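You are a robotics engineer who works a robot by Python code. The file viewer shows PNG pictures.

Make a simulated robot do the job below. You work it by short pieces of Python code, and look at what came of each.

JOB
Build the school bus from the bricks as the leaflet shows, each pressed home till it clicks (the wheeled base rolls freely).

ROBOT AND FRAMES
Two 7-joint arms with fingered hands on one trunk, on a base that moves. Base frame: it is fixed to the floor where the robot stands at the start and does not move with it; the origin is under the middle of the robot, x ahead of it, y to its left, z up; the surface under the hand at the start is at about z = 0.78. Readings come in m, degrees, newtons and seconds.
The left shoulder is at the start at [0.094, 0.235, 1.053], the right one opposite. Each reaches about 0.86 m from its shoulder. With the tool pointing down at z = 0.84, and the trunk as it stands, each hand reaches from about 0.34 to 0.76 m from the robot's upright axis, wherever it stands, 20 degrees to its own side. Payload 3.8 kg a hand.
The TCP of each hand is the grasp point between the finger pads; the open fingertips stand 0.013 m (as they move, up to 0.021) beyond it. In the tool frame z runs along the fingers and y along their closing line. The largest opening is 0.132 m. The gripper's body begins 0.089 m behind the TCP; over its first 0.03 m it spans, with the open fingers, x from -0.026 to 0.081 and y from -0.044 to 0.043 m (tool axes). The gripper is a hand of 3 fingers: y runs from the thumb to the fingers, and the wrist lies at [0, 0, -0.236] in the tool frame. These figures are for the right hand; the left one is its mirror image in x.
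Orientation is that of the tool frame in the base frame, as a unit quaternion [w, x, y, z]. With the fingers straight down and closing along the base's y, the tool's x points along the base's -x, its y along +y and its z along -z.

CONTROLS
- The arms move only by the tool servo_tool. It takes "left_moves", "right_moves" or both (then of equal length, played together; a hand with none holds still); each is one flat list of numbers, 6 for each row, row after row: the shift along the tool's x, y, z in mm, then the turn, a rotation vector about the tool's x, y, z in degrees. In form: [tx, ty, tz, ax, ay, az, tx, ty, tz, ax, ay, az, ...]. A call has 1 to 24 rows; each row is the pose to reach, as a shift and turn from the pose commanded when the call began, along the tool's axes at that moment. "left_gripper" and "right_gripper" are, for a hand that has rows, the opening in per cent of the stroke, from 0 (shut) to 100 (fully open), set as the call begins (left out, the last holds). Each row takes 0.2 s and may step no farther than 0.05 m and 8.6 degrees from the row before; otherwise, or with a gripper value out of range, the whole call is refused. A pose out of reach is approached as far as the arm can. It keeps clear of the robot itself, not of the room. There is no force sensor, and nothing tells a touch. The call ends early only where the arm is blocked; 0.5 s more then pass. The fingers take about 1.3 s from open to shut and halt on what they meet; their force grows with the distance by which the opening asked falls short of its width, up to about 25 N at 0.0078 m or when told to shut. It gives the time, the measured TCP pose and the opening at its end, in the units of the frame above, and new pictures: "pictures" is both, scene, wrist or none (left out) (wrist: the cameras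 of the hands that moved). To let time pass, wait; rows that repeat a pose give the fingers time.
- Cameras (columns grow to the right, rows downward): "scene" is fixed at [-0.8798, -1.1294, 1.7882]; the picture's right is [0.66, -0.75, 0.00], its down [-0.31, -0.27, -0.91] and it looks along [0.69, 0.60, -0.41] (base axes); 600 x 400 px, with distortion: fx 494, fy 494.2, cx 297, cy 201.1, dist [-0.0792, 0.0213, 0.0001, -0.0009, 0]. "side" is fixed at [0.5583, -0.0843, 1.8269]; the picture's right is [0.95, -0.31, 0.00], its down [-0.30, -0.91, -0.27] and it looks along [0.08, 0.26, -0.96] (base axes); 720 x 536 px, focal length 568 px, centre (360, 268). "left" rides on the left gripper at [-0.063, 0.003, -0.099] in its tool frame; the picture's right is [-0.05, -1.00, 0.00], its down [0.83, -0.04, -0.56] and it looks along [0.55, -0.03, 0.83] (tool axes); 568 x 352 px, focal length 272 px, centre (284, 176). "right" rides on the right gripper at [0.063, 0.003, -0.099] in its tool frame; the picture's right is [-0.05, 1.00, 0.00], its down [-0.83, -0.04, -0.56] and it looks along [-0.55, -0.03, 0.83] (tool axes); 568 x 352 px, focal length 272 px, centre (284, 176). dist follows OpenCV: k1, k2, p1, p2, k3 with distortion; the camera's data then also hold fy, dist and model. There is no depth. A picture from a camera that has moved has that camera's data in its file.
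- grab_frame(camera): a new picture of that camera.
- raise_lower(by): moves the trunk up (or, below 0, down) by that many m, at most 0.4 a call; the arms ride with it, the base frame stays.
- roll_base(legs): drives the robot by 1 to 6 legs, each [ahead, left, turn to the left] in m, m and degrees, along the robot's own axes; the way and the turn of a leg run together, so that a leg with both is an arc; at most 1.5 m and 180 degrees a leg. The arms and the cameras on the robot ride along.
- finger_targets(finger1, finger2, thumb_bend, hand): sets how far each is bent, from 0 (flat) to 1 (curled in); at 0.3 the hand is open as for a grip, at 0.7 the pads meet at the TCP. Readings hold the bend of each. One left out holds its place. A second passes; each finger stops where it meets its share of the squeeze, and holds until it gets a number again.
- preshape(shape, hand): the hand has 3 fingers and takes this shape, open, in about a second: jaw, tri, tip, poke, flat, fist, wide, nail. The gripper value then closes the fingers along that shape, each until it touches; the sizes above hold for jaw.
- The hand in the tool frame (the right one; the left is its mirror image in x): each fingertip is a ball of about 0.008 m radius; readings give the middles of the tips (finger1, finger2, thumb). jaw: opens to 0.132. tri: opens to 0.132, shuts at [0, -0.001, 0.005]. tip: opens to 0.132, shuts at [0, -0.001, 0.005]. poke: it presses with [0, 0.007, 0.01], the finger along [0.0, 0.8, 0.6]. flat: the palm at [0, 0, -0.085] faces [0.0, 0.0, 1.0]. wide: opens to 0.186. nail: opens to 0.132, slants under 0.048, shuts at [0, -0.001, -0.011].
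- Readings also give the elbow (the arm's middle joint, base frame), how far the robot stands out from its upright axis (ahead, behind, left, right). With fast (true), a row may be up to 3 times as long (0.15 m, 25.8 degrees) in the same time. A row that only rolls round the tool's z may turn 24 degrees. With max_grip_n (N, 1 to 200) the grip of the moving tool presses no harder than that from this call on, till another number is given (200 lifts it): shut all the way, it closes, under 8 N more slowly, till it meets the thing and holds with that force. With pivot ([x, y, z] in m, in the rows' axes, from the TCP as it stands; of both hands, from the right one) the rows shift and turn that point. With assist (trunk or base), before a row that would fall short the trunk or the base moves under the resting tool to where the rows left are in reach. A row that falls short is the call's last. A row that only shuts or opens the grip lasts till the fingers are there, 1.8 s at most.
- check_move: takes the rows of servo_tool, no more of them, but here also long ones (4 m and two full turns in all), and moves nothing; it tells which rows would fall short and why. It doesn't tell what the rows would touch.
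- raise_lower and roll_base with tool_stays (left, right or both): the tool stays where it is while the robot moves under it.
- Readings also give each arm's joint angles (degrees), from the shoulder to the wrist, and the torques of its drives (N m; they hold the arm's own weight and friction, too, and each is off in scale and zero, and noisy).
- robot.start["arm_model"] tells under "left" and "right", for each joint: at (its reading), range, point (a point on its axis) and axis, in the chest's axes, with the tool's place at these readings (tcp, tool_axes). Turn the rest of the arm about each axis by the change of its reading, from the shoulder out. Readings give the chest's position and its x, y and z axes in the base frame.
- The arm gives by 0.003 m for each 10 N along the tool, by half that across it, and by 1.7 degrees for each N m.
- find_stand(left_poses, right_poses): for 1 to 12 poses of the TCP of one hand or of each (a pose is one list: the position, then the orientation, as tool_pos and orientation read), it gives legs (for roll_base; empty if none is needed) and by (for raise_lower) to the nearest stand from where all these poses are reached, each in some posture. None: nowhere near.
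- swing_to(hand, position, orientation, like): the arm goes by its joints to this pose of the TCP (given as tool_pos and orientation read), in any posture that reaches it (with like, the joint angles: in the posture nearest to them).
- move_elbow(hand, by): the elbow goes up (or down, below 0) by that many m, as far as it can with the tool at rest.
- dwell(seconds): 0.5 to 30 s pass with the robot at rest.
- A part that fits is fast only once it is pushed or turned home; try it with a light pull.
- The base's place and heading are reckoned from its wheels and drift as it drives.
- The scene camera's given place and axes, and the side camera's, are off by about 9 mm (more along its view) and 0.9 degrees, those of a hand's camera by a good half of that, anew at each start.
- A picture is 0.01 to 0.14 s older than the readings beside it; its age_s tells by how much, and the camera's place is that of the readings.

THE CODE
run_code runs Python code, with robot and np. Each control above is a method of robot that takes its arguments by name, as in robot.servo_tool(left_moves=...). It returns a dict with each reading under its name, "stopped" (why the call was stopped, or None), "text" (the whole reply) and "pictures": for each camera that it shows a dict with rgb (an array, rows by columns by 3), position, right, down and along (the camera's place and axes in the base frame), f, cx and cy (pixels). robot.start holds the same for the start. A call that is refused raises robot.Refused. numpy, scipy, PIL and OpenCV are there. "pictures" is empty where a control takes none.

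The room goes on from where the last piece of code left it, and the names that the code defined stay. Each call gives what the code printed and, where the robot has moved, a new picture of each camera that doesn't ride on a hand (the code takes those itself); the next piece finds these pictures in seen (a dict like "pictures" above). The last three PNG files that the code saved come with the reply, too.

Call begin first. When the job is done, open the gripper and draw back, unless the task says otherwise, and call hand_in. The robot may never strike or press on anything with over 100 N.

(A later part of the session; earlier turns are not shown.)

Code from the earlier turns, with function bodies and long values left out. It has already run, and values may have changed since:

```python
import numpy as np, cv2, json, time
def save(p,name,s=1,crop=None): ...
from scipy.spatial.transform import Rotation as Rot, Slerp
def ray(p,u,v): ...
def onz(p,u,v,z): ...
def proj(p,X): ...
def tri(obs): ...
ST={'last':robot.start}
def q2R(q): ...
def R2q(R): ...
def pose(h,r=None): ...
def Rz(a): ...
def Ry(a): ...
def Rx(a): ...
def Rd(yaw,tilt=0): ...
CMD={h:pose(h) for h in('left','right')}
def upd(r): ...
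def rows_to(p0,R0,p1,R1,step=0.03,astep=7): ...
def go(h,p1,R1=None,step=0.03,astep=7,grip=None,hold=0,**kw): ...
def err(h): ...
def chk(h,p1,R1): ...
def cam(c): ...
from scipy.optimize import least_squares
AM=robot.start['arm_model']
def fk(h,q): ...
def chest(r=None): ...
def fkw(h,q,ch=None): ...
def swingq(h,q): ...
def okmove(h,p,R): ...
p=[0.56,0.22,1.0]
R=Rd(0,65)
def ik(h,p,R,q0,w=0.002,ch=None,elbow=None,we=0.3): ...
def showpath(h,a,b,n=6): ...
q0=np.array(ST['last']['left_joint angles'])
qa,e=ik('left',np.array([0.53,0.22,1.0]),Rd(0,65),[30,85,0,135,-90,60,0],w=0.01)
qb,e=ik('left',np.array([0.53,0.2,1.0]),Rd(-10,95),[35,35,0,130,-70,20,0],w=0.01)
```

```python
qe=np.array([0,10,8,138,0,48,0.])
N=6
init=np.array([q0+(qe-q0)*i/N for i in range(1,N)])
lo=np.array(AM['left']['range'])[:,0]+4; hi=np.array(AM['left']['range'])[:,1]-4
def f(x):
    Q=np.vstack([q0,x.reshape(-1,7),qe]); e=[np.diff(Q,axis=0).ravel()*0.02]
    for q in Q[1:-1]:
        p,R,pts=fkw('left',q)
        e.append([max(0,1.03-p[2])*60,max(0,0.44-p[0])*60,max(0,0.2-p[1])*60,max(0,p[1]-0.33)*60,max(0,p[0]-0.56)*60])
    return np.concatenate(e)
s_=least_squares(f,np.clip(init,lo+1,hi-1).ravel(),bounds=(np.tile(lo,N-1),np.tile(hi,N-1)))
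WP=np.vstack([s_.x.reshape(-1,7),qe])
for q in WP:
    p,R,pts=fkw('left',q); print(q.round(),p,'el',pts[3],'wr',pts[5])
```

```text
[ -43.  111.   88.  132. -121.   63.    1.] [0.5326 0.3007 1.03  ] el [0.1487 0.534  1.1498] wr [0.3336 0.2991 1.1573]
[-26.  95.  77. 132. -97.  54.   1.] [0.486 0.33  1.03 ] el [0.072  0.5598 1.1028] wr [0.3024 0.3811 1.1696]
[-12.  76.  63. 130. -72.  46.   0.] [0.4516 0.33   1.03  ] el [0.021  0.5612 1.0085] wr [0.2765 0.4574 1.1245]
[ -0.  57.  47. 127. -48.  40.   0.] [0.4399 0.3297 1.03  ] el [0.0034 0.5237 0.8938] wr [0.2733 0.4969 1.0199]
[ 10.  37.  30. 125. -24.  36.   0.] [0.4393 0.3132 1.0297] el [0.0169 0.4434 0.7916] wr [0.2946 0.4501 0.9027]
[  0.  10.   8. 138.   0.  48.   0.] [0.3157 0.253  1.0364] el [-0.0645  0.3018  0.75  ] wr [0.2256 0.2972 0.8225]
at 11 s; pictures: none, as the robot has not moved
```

```python
for q in WP:
    try: r=swingq('left',q)
    except robot.Refused as e: print('refused',q,e); break
    if r.get('stopped'): break
```

```text
[-47.2, 111.3, 93.4, 132.6, -121.2, 63.2, 0.4] [0.5325, 0.3008, 1.0307] [0.1488, 0.5343, 1.1462] [0.562, 0.28, 0.608, 0.421]
[-24.6, 94.6, 75.5, 131.5, -96.3, 54.6, 0.2] [0.487, 0.3308, 1.0279] [0.0776, 0.564, 1.0994] [0.529, 0.28, 0.633, 0.421]
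[-21.6, 78.9, 67.1, 129.7, -67.9, 40.3, -3.0] [0.4529, 0.3312, 1.0259] [0.0094, 0.5632, 1.0368] [0.523, 0.28, 0.627, 0.421]
[-21.6, 71.3, 48.9, 125.6, -9.4, 28.9, -36.4] [0.4404, 0.3317, 1.0275] [-0.0175, 0.5551, 1.0001] [0.523, 0.28, 0.618, 0.421]
refused [  9.9819  36.6296  30.3267 125.2518 -24.3568  35.7103   0.1345] it found no way there; nothing moved
at 17 s; pictures: scene, side
```

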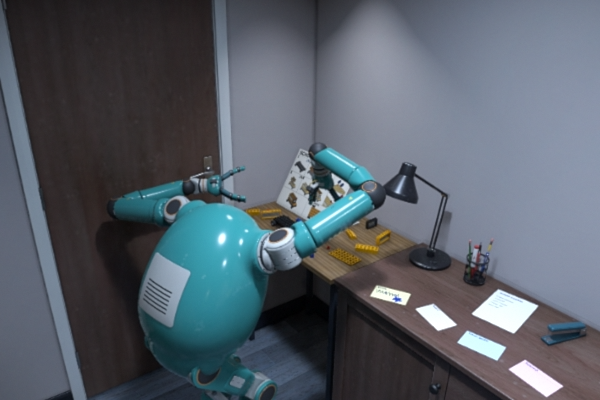

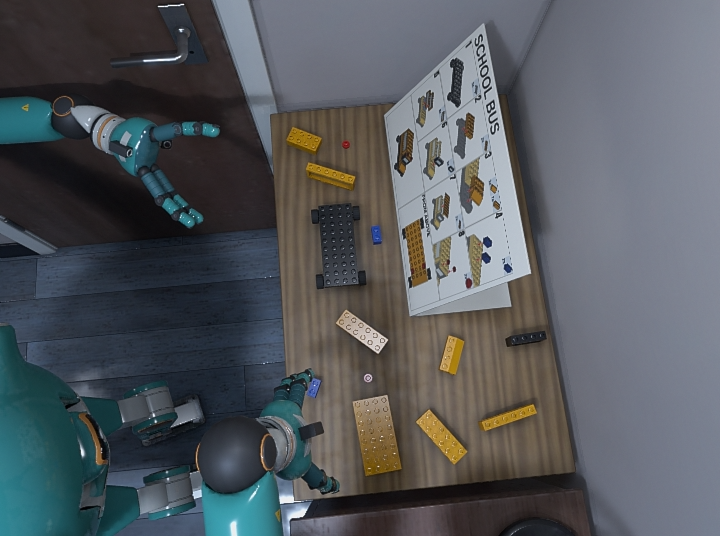

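```python
r=upd(robot.move_elbow(hand='left',by=-0.3))
print(r['left_joint angles'],r['left_elbow'],r['stands out'],r['left_tool_pos'],pose('left')[1])
print(fkw('left',r['left_joint angles'])[2])
```

```text
[33.3, 31.1, 57.1, 128.1, -77.4, 79.5, 22.5] [0.1362, 0.4118, 0.7663] [0.523, 0.28, 0.56, 0.42] [0.4403, 0.3319, 1.027] [[-0.4813 -0.5218  0.7043]
 [-0.4323 -0.5576 -0.7086]
 [ 0.7625 -0.6456  0.0428]]
[[0.0633 0.1746 1.0393]
 [0.0746 0.2426 1.0366]
 [0.0866 0.288  0.952 ]
 [0.1333 0.4128 0.7675]
 [0.188  0.4559 0.839 ]
 [0.2734 0.4993 1.0172]
 [0.3121 0.4604 1.0194]]
at 19 s; pictures: scene, side
```

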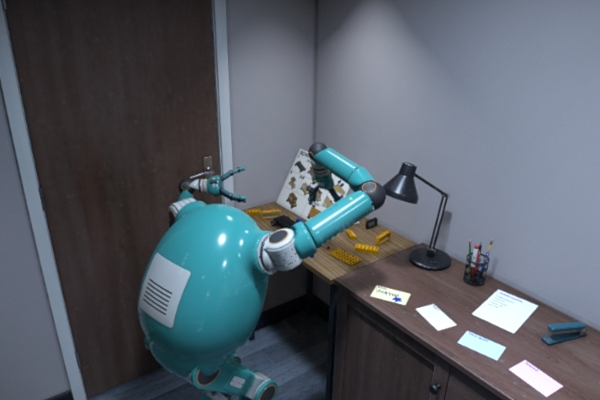

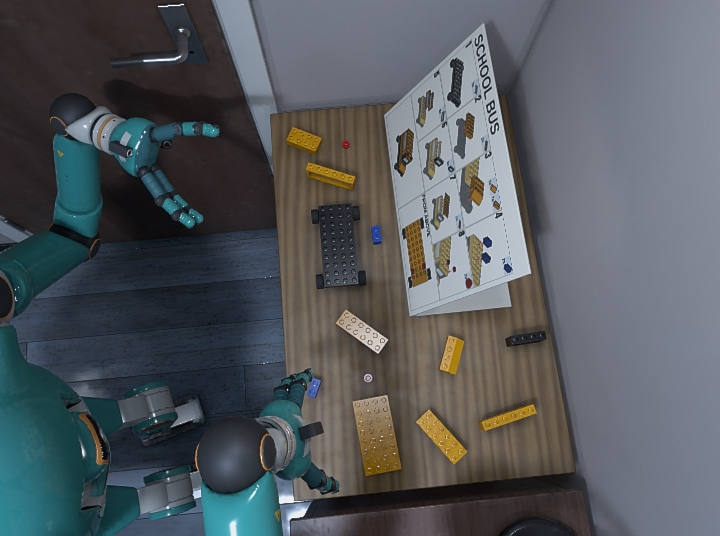

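```python
q0=np.array(r['left_joint angles'])
qe=np.array([8,10,8,138,0,48,0.])
showpath('left',q0,qe)
try: r=swingq('left',qe)
except robot.Refused as e:
    print(e)
```

```text
0.0 [0.44  0.332 1.027] el [0.1333 0.4128 0.7675] wr [0.2734 0.4993 1.0172]
0.2 [0.4012 0.2593 1.0237] el [0.105  0.3941 0.7521] wr [0.2914 0.4629 0.9757]
0.4 [0.3575 0.2184 1.0364] el [0.0748 0.3735 0.7404] wr [0.2976 0.4226 0.9338]
0.6 [0.3247 0.2091 1.0561] el [0.0433 0.3511 0.7328] wr [0.2927 0.3793 0.8954]
0.8 [0.3114 0.2229 1.0696] el [0.0112 0.327  0.7297] wr [0.2786 0.334  0.8637]
1.0 [0.3175 0.2458 1.0656] el [-0.0204  0.3014  0.7314] wr [0.2575 0.2883 0.8411]
it found no way there; nothing moved
at 19 s; pictures: scene, side
```

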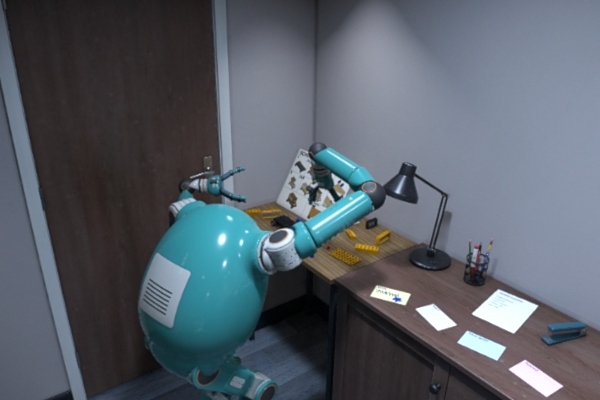

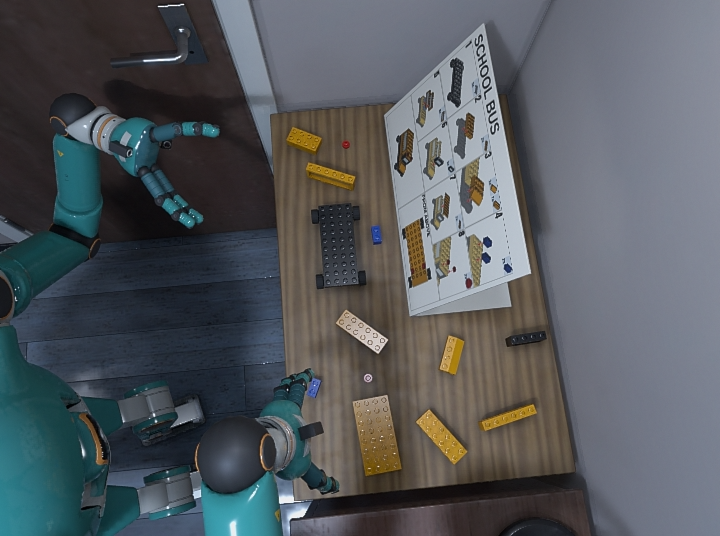

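```python
CMD['left']=pose('left')
qe=np.array([18,12,12,136,-20,50,20.])
for t in (0.33,0.66,1.0):
    p,R,pts=fkw('left',q0+(qe-q0)*t)
    if not okmove('left',p,R): break
    r=go('left',p,R)
    print(r['left_joint angles'],r['left_elbow'],r['stands out'],r['left_tool_pos'])
r=upd(robot.move_elbow(hand='left',by=-0.3))
print(r['left_joint angles'],r['left_elbow'],r['stands out'],r['left_tool_pos'])
print(fkw('left',r['left_joint angles'])[2])
```

```text
[34.6, 18.0, 47.3, 131.0, -63.6, 78.7, 27.4] [0.1344, 0.3411, 0.7359] [0.523, 0.28, 0.495, 0.42] [0.3961, 0.2337, 1.0316]
[32.6, 2.3, 38.5, 134.4, -52.2, 73.8, 36.3] [0.1121, 0.2568, 0.7165] [0.523, 0.28, 0.429, 0.421] [0.3464, 0.1894, 1.057]
[25.8, -11.0, 26.4, 136.8, -42.9, 62.8, 46.5] [0.0663, 0.1812, 0.7186] [0.523, 0.28, 0.358, 0.421] [0.3301, 0.1903, 1.0817]
[25.8, -10.9, 26.5, 136.8, -42.9, 62.9, 46.4] [0.0663, 0.1812, 0.7186] [0.523, 0.28, 0.358, 0.421] [0.3301, 0.1904, 1.0816]
[[0.064  0.1748 1.0407]
 [0.0726 0.2432 1.038 ]
 [0.063  0.2224 0.944 ]
 [0.0679 0.1832 0.7199]
 [0.1539 0.2212 0.7532]
 [0.298  0.2969 0.8734]
 [0.3054 0.2725 0.9221]]
at 24 s; pictures: scene, side
```

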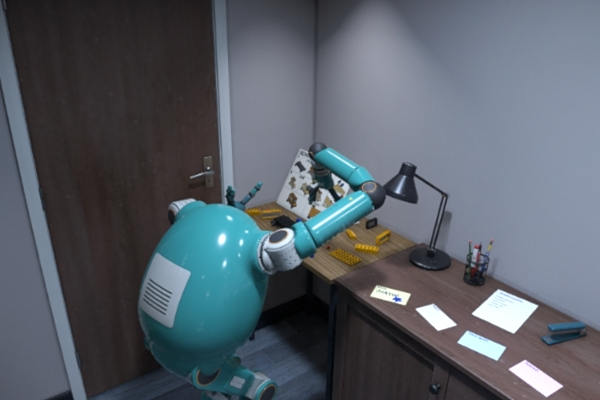

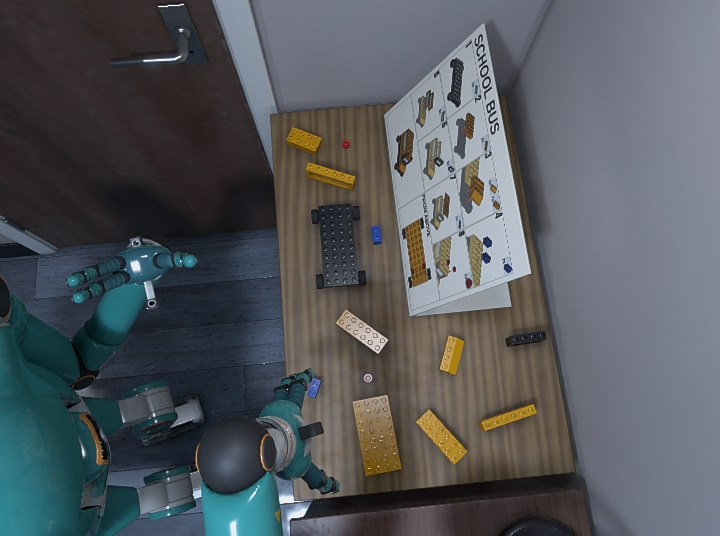

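```python
CMD['left']=pose('left')
q0=np.array(r['left_joint angles'])
W=[[5,5,15,138,-40,45,46],[-15,12,10,130,-40,10,46],[-20,12,8,105,-40,0,46],[-10,10,5,75,-40,0,46],[5,6,0,50,-40,0,46]]
a=q0
for q in W:
    showpath('left',a,q,3); a=q
```

```text
0.0 [0.3297 0.1919 1.0827] el [0.0679 0.1832 0.7199] wr [0.298  0.2969 0.8734]
0.5 [0.3477 0.1944 1.0478] el [0.0153 0.232  0.7195] wr [0.2718 0.3065 0.8541]
1.0 [0.3604 0.1943 1.0005] el [-0.0394  0.2784  0.7355] wr [0.2407 0.3125 0.8347]
0.0 [0.3604 0.1943 1.0005] el [-0.0394  0.2784  0.7355] wr [0.2407 0.3125 0.8347]
0.5 [0.403  0.2517 0.8966] el [-0.0918  0.2981  0.7621] wr [0.2042 0.327  0.7935]
1.0 [0.3906 0.3211 0.7709] el [-0.1396  0.3146  0.7987] wr [0.1556 0.3418 0.7587]
0.0 [0.3906 0.3211 0.7709] el [-0.1396  0.3146  0.7987] wr [0.1556 0.3418 0.7587]
0.5 [0.3511 0.3705 0.6377] el [-0.151   0.3133  0.8081] wr [0.1223 0.3584 0.6954]
1.0 [0.2686 0.4144 0.5181] el [-0.1621  0.3117  0.818 ] wr [0.0709 0.3721 0.6404]
0.0 [0.2686 0.4144 0.5181] el [-0.1621  0.3117  0.818 ] wr [0.0709 0.3721 0.6404]
0.5 [0.2281 0.4125 0.4237] el [-0.14    0.3074  0.797 ] wr [0.0562 0.3684 0.5797]
1.0 [0.1777 0.4    0.3424] el [-0.1164  0.3023  0.7782] wr [0.0371 0.3584 0.5276]
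0.0 [0.1777 0.4    0.3424] el [-0.1164  0.3023  0.7782] wr [0.0371 0.3584 0.5276]
0.5 [0.1732 0.3538 0.2863] el [-0.0786  0.2902  0.7537] wr [0.0506 0.327  0.4865]
1.0 [0.168  0.3041 0.2426] el [-0.0386  0.2764  0.735 ] wr [0.0648 0.2931 0.4549]
at 24 s; pictures: none, as the robot has not moved
```

```python
W=[[5,5,15,138,-40,45,46],[-15,10,5,130,-40,10,46],[-22,8,-3,108,-40,0,46],[-15,7,-6,85,-40,-10,46]]
for q in W:
    p,R,pts=fkw('left',q)
    if not okmove('left',p,R): break
    r=go('left',p,R,step=0.04)
    print(r['left_joint angles'],r['left_elbow'],r['stands out'],r['left_tool_pos'])
```

```text
[7.5, -3.4, 20.5, 138.1, -48.7, 52.0, 55.3] [-0.0275, 0.2329, 0.7326] [0.523, 0.28, 0.376, 0.421] [0.3609, 0.1951, 0.9992]
[-14.2, 5.7, 8.1, 130.0, -59.2, 13.8, 63.8] [-0.1375, 0.2783, 0.7885] [0.523, 0.28, 0.366, 0.42] [0.3909, 0.2864, 0.7615]
[-22.2, 8.2, -2.7, 108.0, -60.8, 0.3, 66.8] [-0.1717, 0.2852, 0.8212] [0.523, 0.28, 0.343, 0.421] [0.2614, 0.2991, 0.5089]
[-13.7, 13.3, -13.2, 84.8, -54.5, -15.1, 67.9] [-0.1349, 0.3091, 0.7932] [0.523, 0.28, 0.37, 0.42] [0.164, 0.3038, 0.3512]
at 31 s; pictures: scene, side
```

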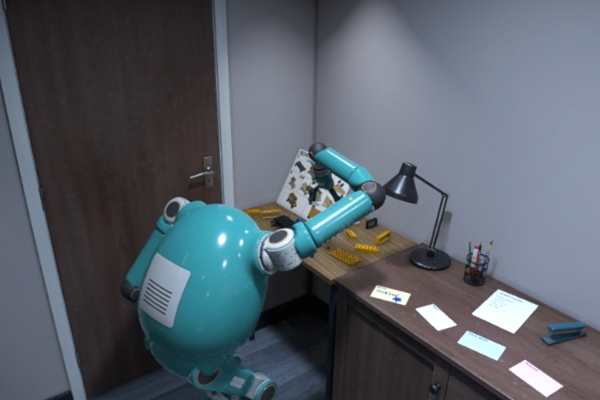

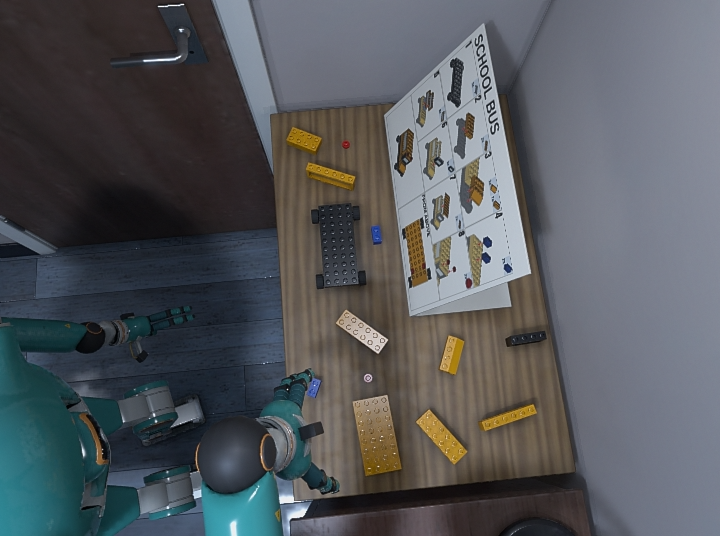

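```python
SC=seen['scene']; print({k:v for k,v in SC.items() if k!='rgb'})
print('lamp base',onz(SC,430,259,0.80))
for z in (1.05,1.1,1.15,1.2): print(z,onz(SC,400,190,z))
p=[0.5,0.0,1.08];R=Rd(-50,45)
if okmove('right',p,R):
    r=go('right',p,R); print(r['right_joint angles'],r['right_elbow'])
P=cam('right'); PL=P
save(P['rgb'][::-1,::-1].copy(),'r.png',2)
```

```text
{'position': array([-0.8798, -1.1294,  1.7882]), 'right': array([ 0.6594, -0.7518,  0.    ]), 'down': array([-0.3057, -0.2681, -0.9136]), 'along': array([ 0.6868,  0.6024, -0.4066]), 'f': 494.0, 'cx': 297.0, 'cy': 201.1, 'fy': 494.2, 'dist': array([-0.0792,  0.0213,  0.0001, -0.0009,  0.    ]), 'model': 'radial', 'age_s': 0.084}
lamp base [ 0.714  -0.4204  0.8   ]
1.05 [ 0.7094 -0.2658  1.05  ]
1.1 [ 0.6018 -0.3243  1.1   ]
1.15 [ 0.4941 -0.3828  1.15  ]
1.2 [ 0.3865 -0.4413  1.2   ]
[158.3, 26.5, -93.5, 83.0, 97.2, -113.3, 38.5] [0.3359, -0.1693, 1.264]
at 33 s; pictures: scene, side, r.png
```

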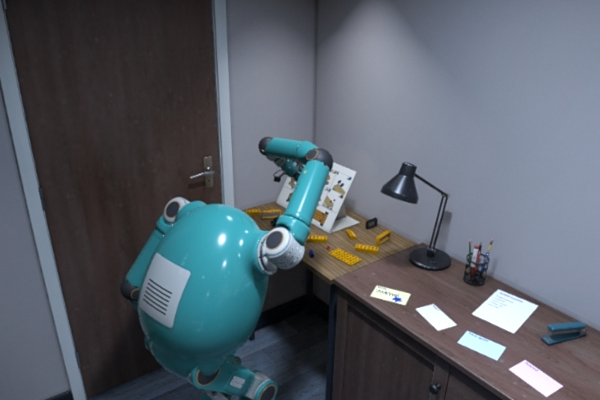

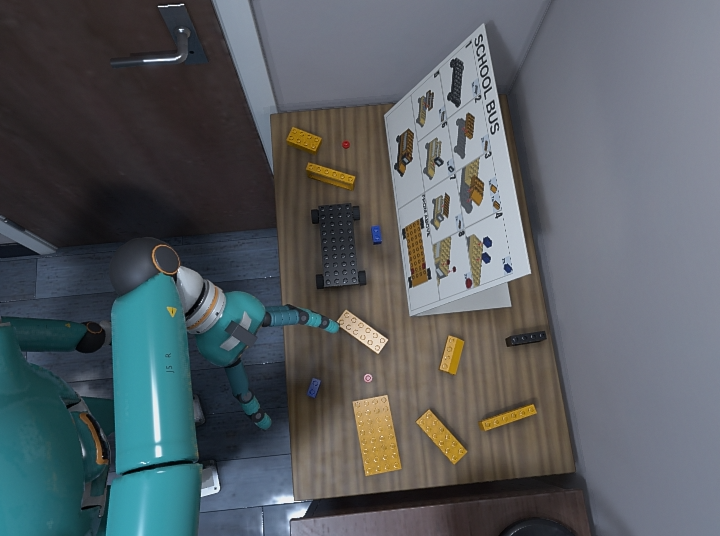

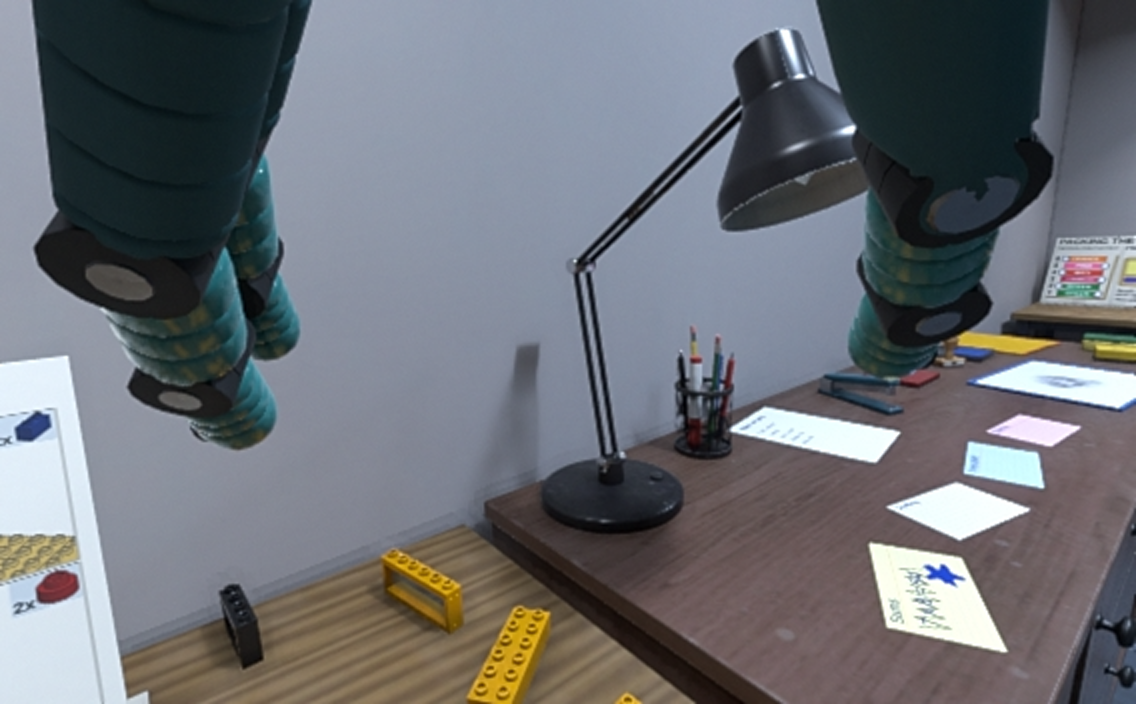

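```python
top=tri([(SC,409,166),(PL,182,331)]); rim=tri([(SC,399,196),(PL,567-401,351-99)])
TH=-12.7; TR=Rz(TH)
def uv(p): return TR.T@np.array(p)
def xy(u,v,z=0.): return TR@np.array([u,v,z])
print(top,uv(top),rim,uv(rim))
r=go('right',[0.45,-0.05,1.03],Rd(0,15),step=0.04)
print(r['right_joint angles'],r['right_elbow'],r['stands out'],r['robot x, y, heading'])
```

```text
[ 0.5723 -0.3611  1.2291] [ 0.6377 -0.2265  1.2291] [ 0.5425 -0.3554  1.1189] [ 0.6073 -0.2274  1.1189]
[143.9, 57.5, -76.7, 111.8, 106.8, -92.8, -3.3] [0.3526, -0.3455, 1.221] [0.472, 0.28, 0.37, 0.403] [0.0016, -0.0014, 0.2]
at 35 s; pictures: scene, side
```

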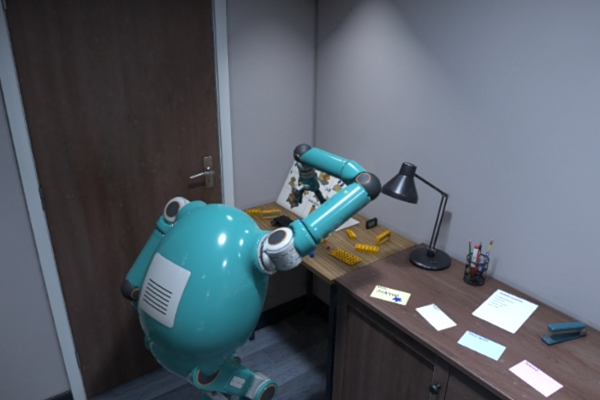

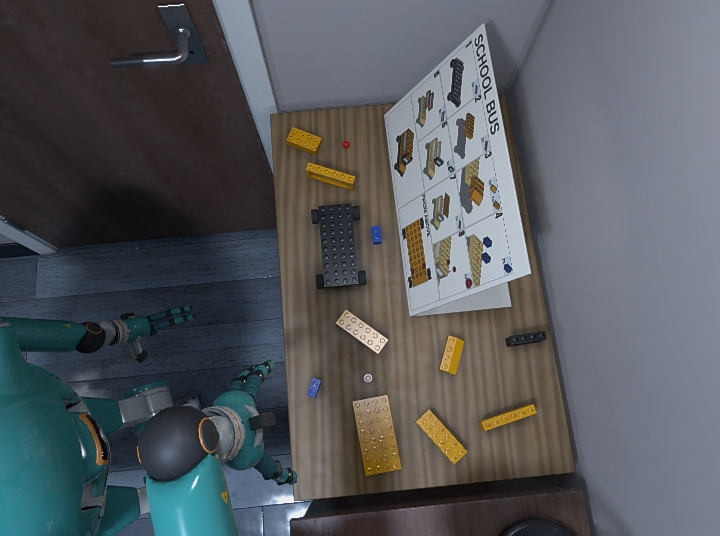

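```python
def drive(u,v,hd=0,**kw):
    x,y,h=ST['last']['robot x, y, heading']
    t=xy(u,v); d=Rz(h).T@(t-np.array([x,y,0])); dh=TH+hd-h
    legs=[]
    if abs(dh)>0.5:
        legs.append([0,0,float(dh)]); d=Rz(h+dh).T@(t-np.array([x,y,0]))
    if np.linalg.norm(d)>0.003: legs.append([float(d[0]),float(d[1]),0])
    r=upd(robot.roll_base(legs=legs,**kw))
    for hh in('left','right'): CMD[hh]=pose(hh)
    b=r['robot x, y, heading']; print('base',b,uv([b[0],b[1],0]),r['stands out']); return r
r=drive(0.0,0.1,12.7)
r=drive(0.11,0.24,0)
print(r['text'])
```

```text
base [0.0194, 0.0994, -0.0] [-0.0029  0.1012  0.    ] [0.472, 0.28, 0.37, 0.403]
base [0.1631, 0.2075, -12.6] [0.1135 0.2383 0.    ] [0.472, 0.28, 0.37, 0.402]
time: 39.9
left_tool_pos: [0.3873, 0.4704, 0.3516]
left_orientation: [0.194, 0.736, 0.608, 0.226]
left_width: 0.1319
left_shape: jaw
left_bend: [0.3, 0.3, 0.3]
left_fingertips: [[-0.0128, 0.0736, 0.005], [0.0122, 0.0742, 0.0049], [0.0008, -0.0748, 0.0044]]
left_joint angles: [-13.6, 13.4, -13.3, 84.6, -54.4, -15.1, 67.9]
left_joint torques: [-4.81, 1.16, 0.61, 3.42, -0.2, 0.24, -0.05]
left_elbow: [0.0966, 0.5405, 0.7919]
right_tool_pos: [0.5901, 0.0637, 1.0297]
right_orientation: [0.13, 0.108, 0.986, -0.014]
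right_width: 0.1319
right_shape: jaw
right_bend: [0.3, 0.3, 0.3]
right_fingertips: [[0.0117, 0.0743, 0.0052], [-0.012, 0.074, 0.0057], [-0.0007, -0.075, 0.0038]]
right_joint angles: [143.9, 57.4, -76.8, 111.8, 106.7, -92.9, -3.1]
right_joint torques: [9.55, 2.49, 8.1, -2.25, -0.13, 0.06, -0.15]
right_elbow: [0.4296, -0.2032, 1.2231]
trunk travel left (down, up): [-0.351, 0.131]
robot x, y, heading: [0.1631, 0.2075, -12.6]
stands out: [0.472, 0.28, 0.37, 0.402]
chest position: [0.2063, 0.199, 1.0503]
chest axes: [[0.8542, -0.1878, -0.4849], [0.2147, 0.9767, -0.0002], [0.4736, -0.1039, 0.8746]]
at 40 s; pictures: scene, side
```

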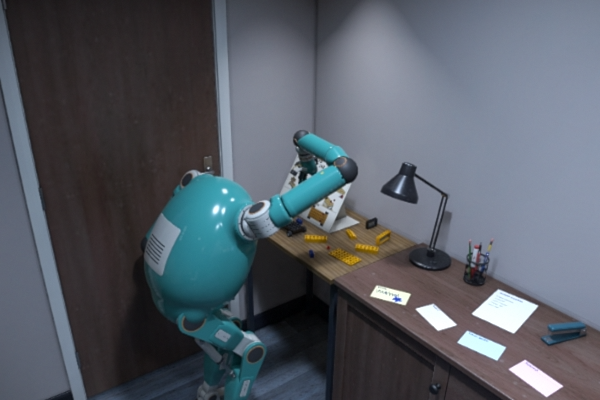

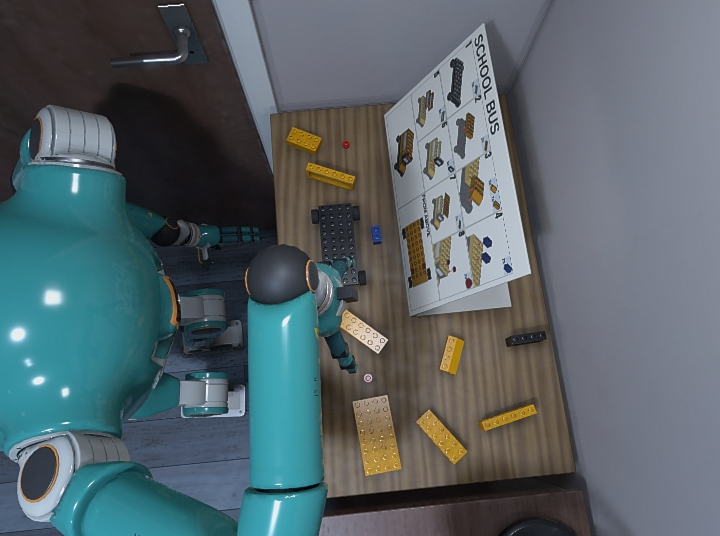

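```python
def T(u,v,z): return xy(u,v,z)
def RT(yaw,tilt=0): return Rd(TH+yaw,tilt)
nrm=np.array([-0.875,0,0.485])
def lookleaf(v,frac,d=0.07,yaw=0):
    pt=np.array([0.675+0.148*frac,v,0.78+0.27*frac])
    R=RT(yaw,27.5); view=R@np.array([-0.5535,-0.03,0.832])
    p=TR@pt-view*d
    if okmove('right',p,R):
        r=go('right',p,R,step=0.04); print(uv(r['right_tool_pos']),uv(r['right_elbow']))
    return cam('right')
LA=lookleaf(0.34,0.68)
save(LA['rgb'][::-1,::-1].copy(),'a.png',3)
LB=lookleaf(0.48,0.62,d=0.09,yaw=20)
save(LB['rgb'][::-1,::-1].copy(),'b.png',3)
```

```text
[0.7124 0.342  0.9959] [0.501  0.0617 1.1846]
[0.6886 0.4531 0.9915] [0.4835 0.1405 1.1659]
at 43 s; pictures: scene, side, a.png, b.png
```

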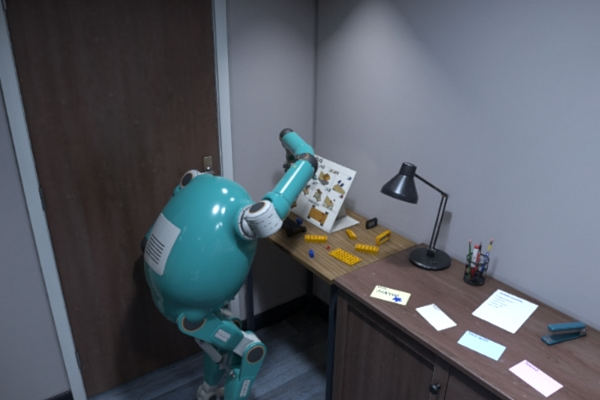

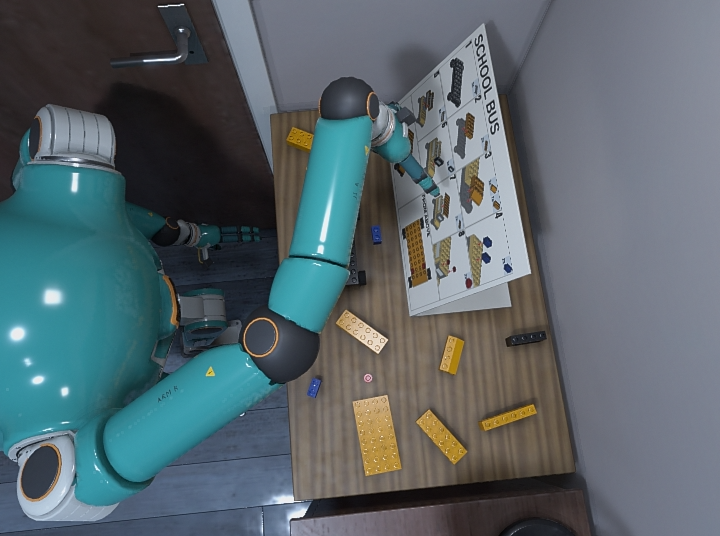

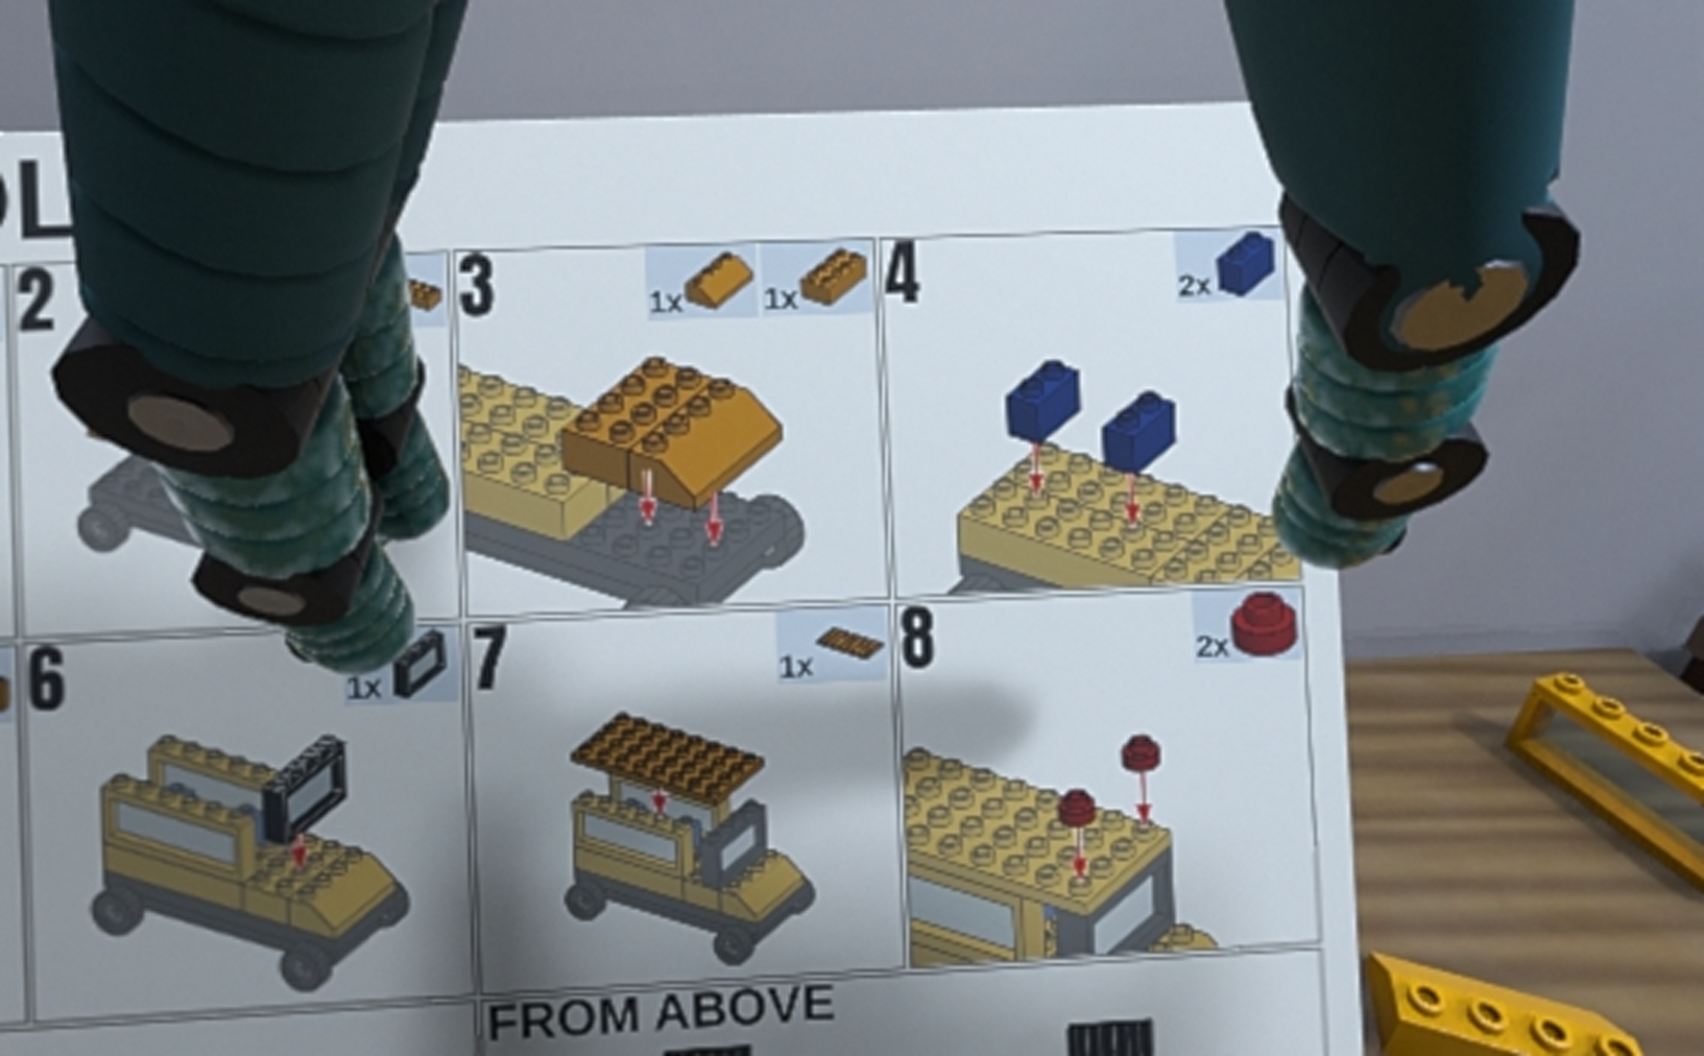

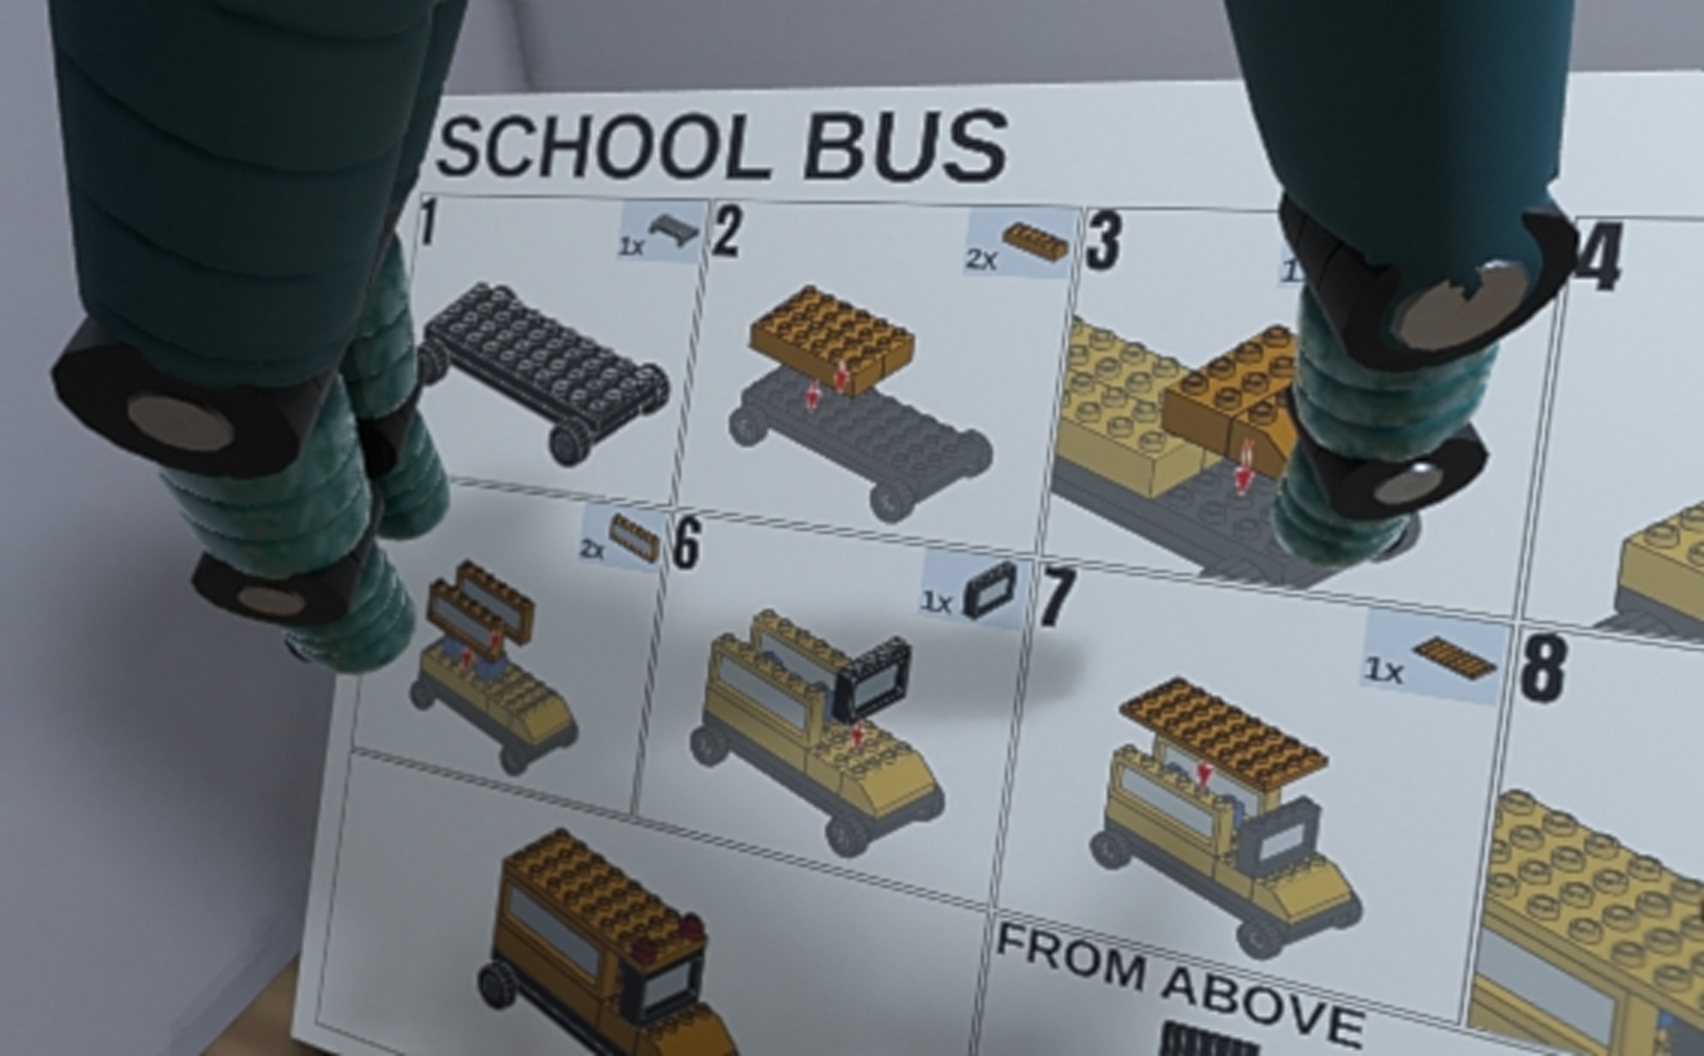

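```python
LC=lookleaf(0.30,0.72,d=0.04)
save(LC['rgb'][::-1,::-1].copy(),'a.png',7,(180,80,400,260))
LD=lookleaf(0.50,0.47,d=0.06,yaw=12)
save(LD['rgb'][::-1,::-1].copy(),'b.png',5,(110,90,440,300))
```

```text
[0.746  0.3015 0.9938] [0.5057 0.0324 1.182 ]
[0.692  0.4899 0.9347] [0.4583 0.197  1.1275]
at 46 s; pictures: scene, side, a.png, b.png
```

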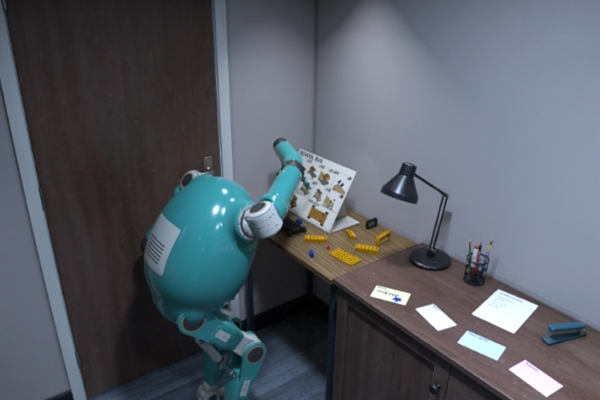

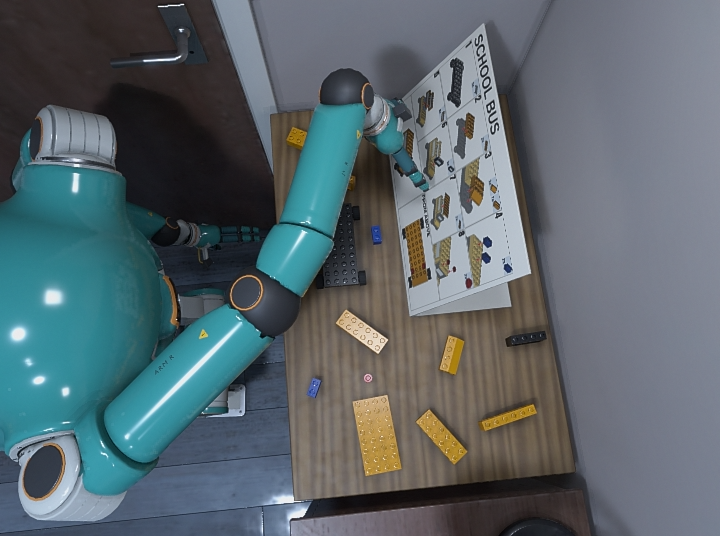

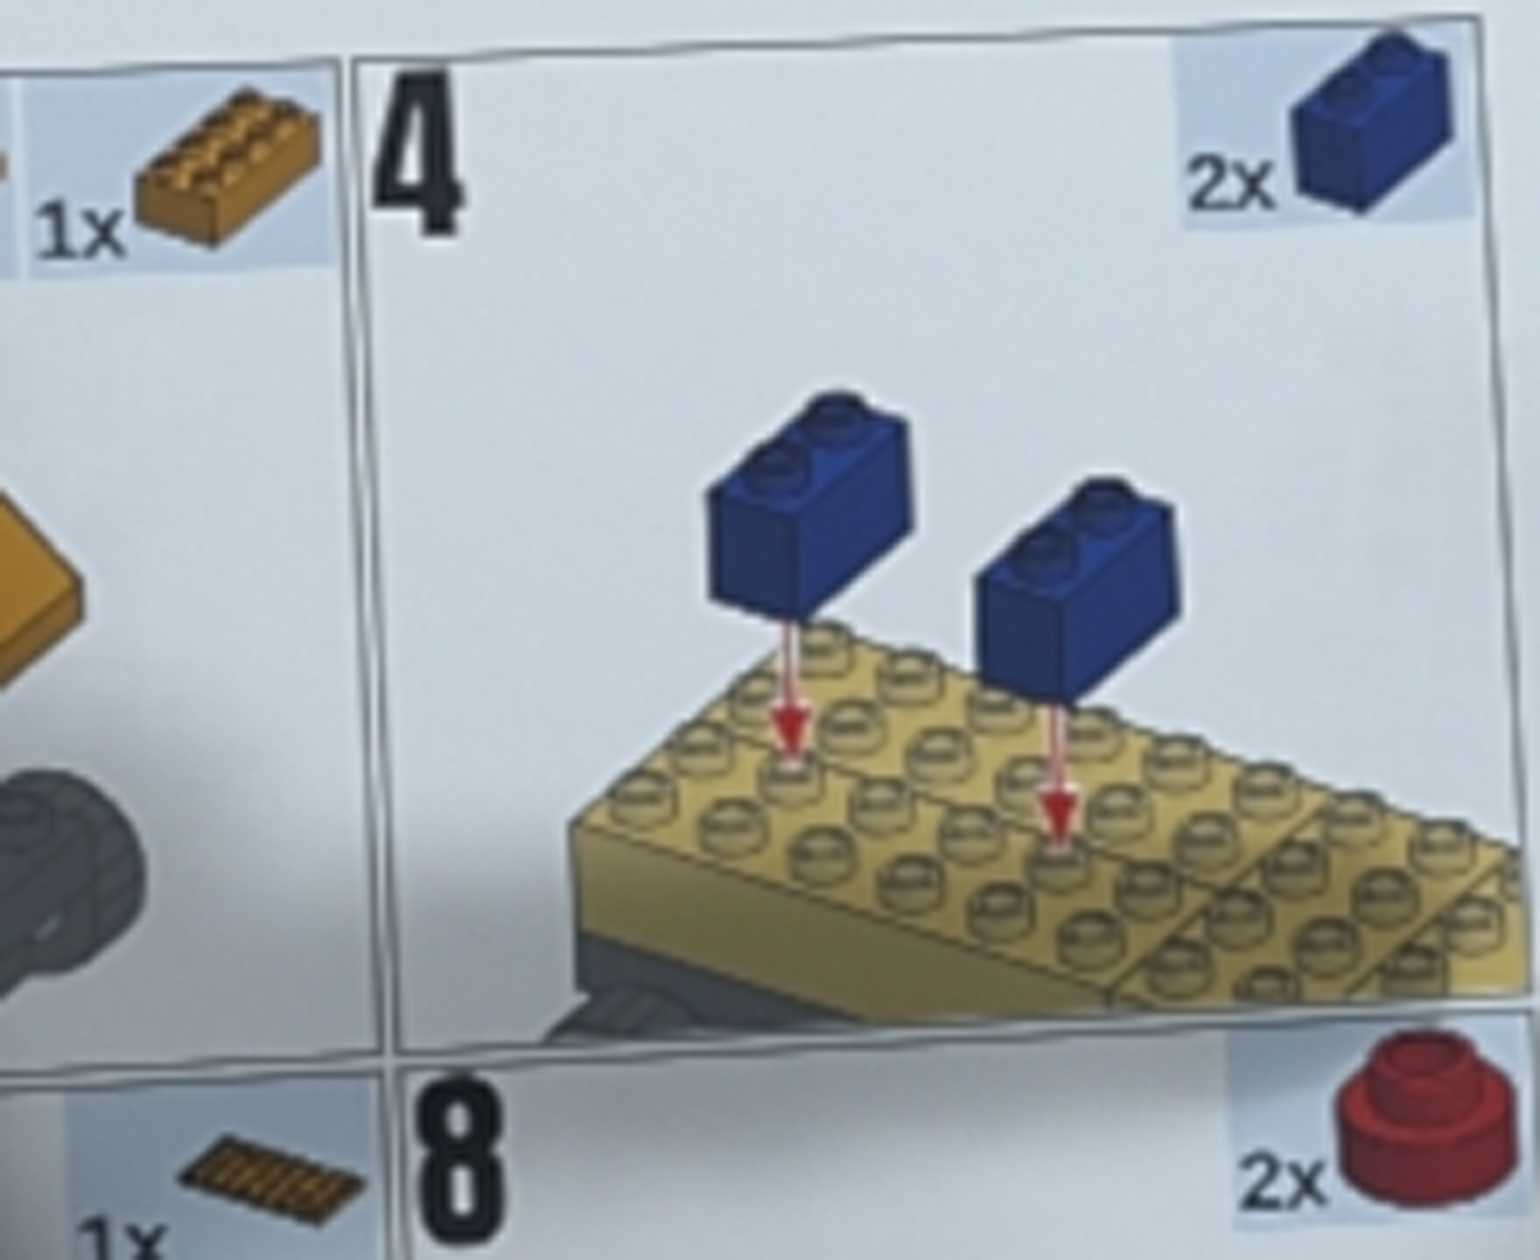

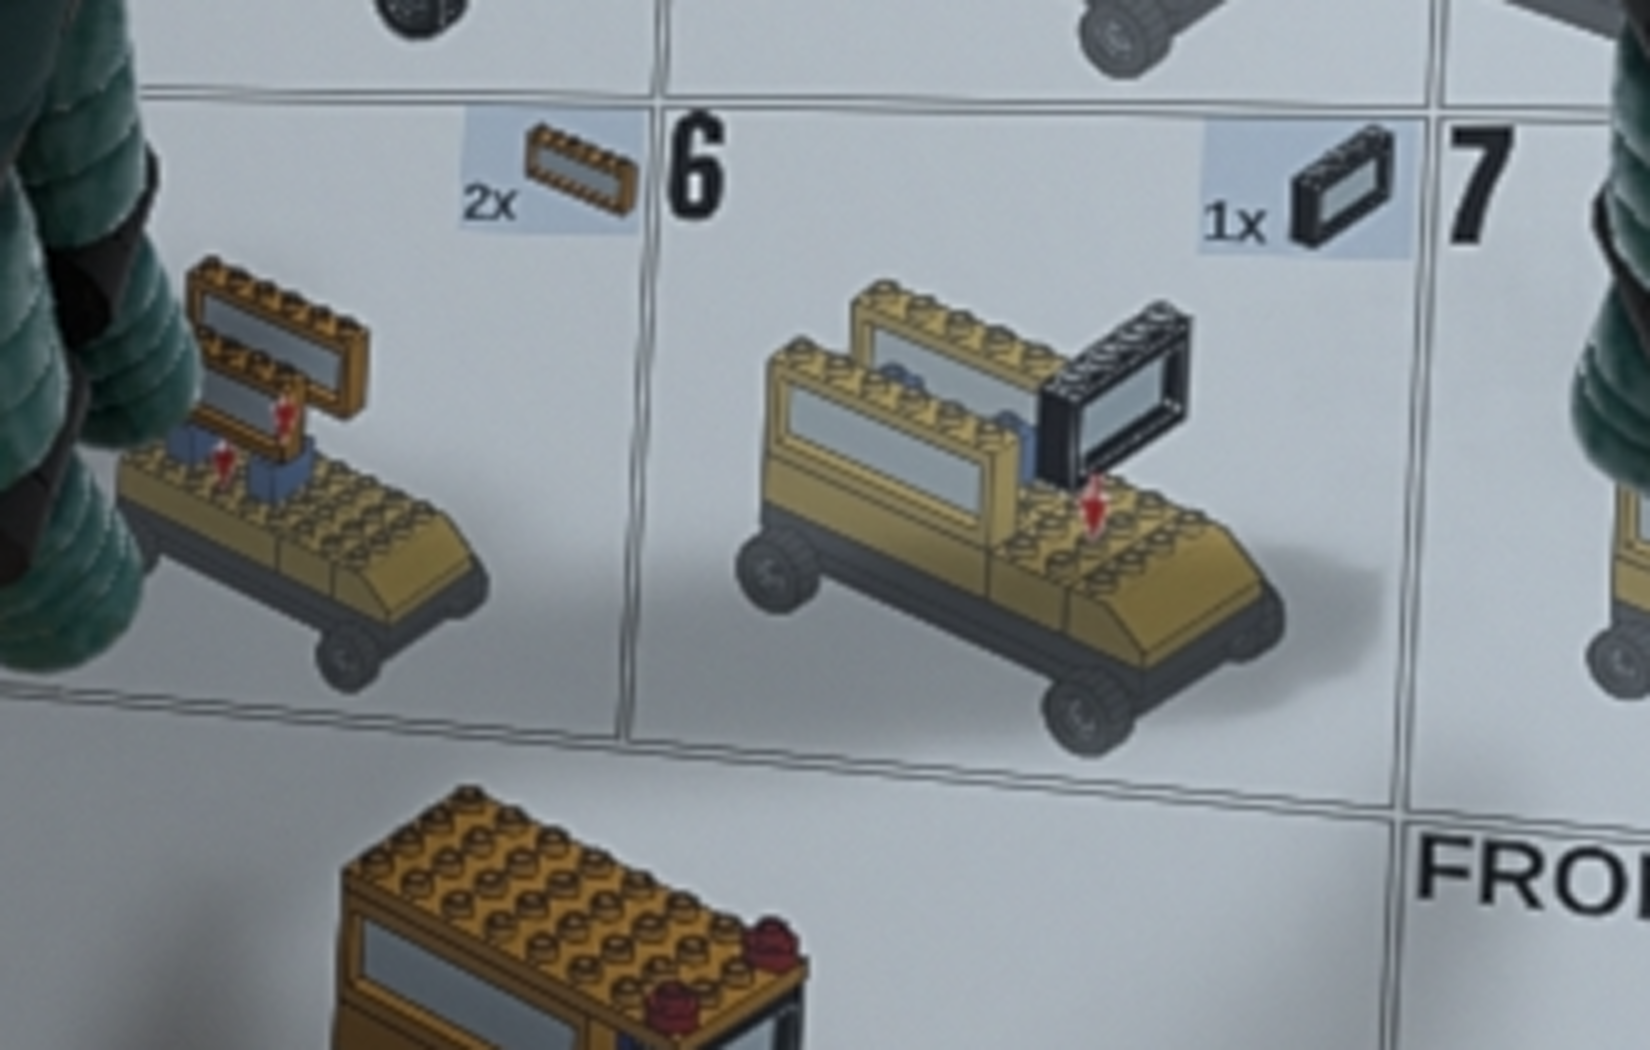

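```python
LAMP=np.array([0.612,-0.227,1.13])
def lampgap():
    pts=fkw('right',ST['last']['right_joint angles'])[2]; pts=pts@TR
    d=1
    for a,b in((pts[1],pts[3]),(pts[3],pts[5])):
        for t in np.linspace(0,1,20): d=min(d,np.linalg.norm((a+(b-a)*t-LAMP)[:2]))
    return round(d-0.07-0.058,3)
def mv(u,v,z,yaw=0,tilt=0,**kw):
    p=T(u,v,z);R=RT(yaw,tilt)
    if not okmove('right',p,R): raise RuntimeError('unreachable')
    kw.setdefault('step',0.04)
    return go('right',p,R,**kw)
def shot():
    P=cam('right'); P['tcp']=pose('right'); P['st']=ST['last']; return P
def fl(P): return P['rgb'][::-1,::-1].copy()
mv(0.6,0.42,0.95,0,15)
V=[]
mv(0.55,0.384,0.87,0,0,hold=2); V.append(shot()); print(err('right'),lampgap())
mv(0.57,0.213,0.85,0,0,hold=2); V.append(shot()); print(err('right'),lampgap())
save(fl(V[0]),'a.png',3);save(fl(V[1]),'b.png',3)
print(V[0]['position'],V[0]['tcp'])
```

```text
(array([-1.6649,  0.5101, -0.9   ]), array([ 0.1139, -0.0127, -0.0436])) 0.2
(array([-2.0819,  0.2235, -0.6   ]), array([-0.0253, -0.2278,  0.0702])) 0.049
[0.5587 0.2713 0.966 ] (array([0.6193, 0.2542, 0.8691]), array([[-0.9754,  0.2206,  0.0002],
       [ 0.2206,  0.9754,  0.002 ],
       [ 0.0002,  0.002 , -1.    ]]))
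at 49 s; pictures: scene, side, a.png, b.png
```

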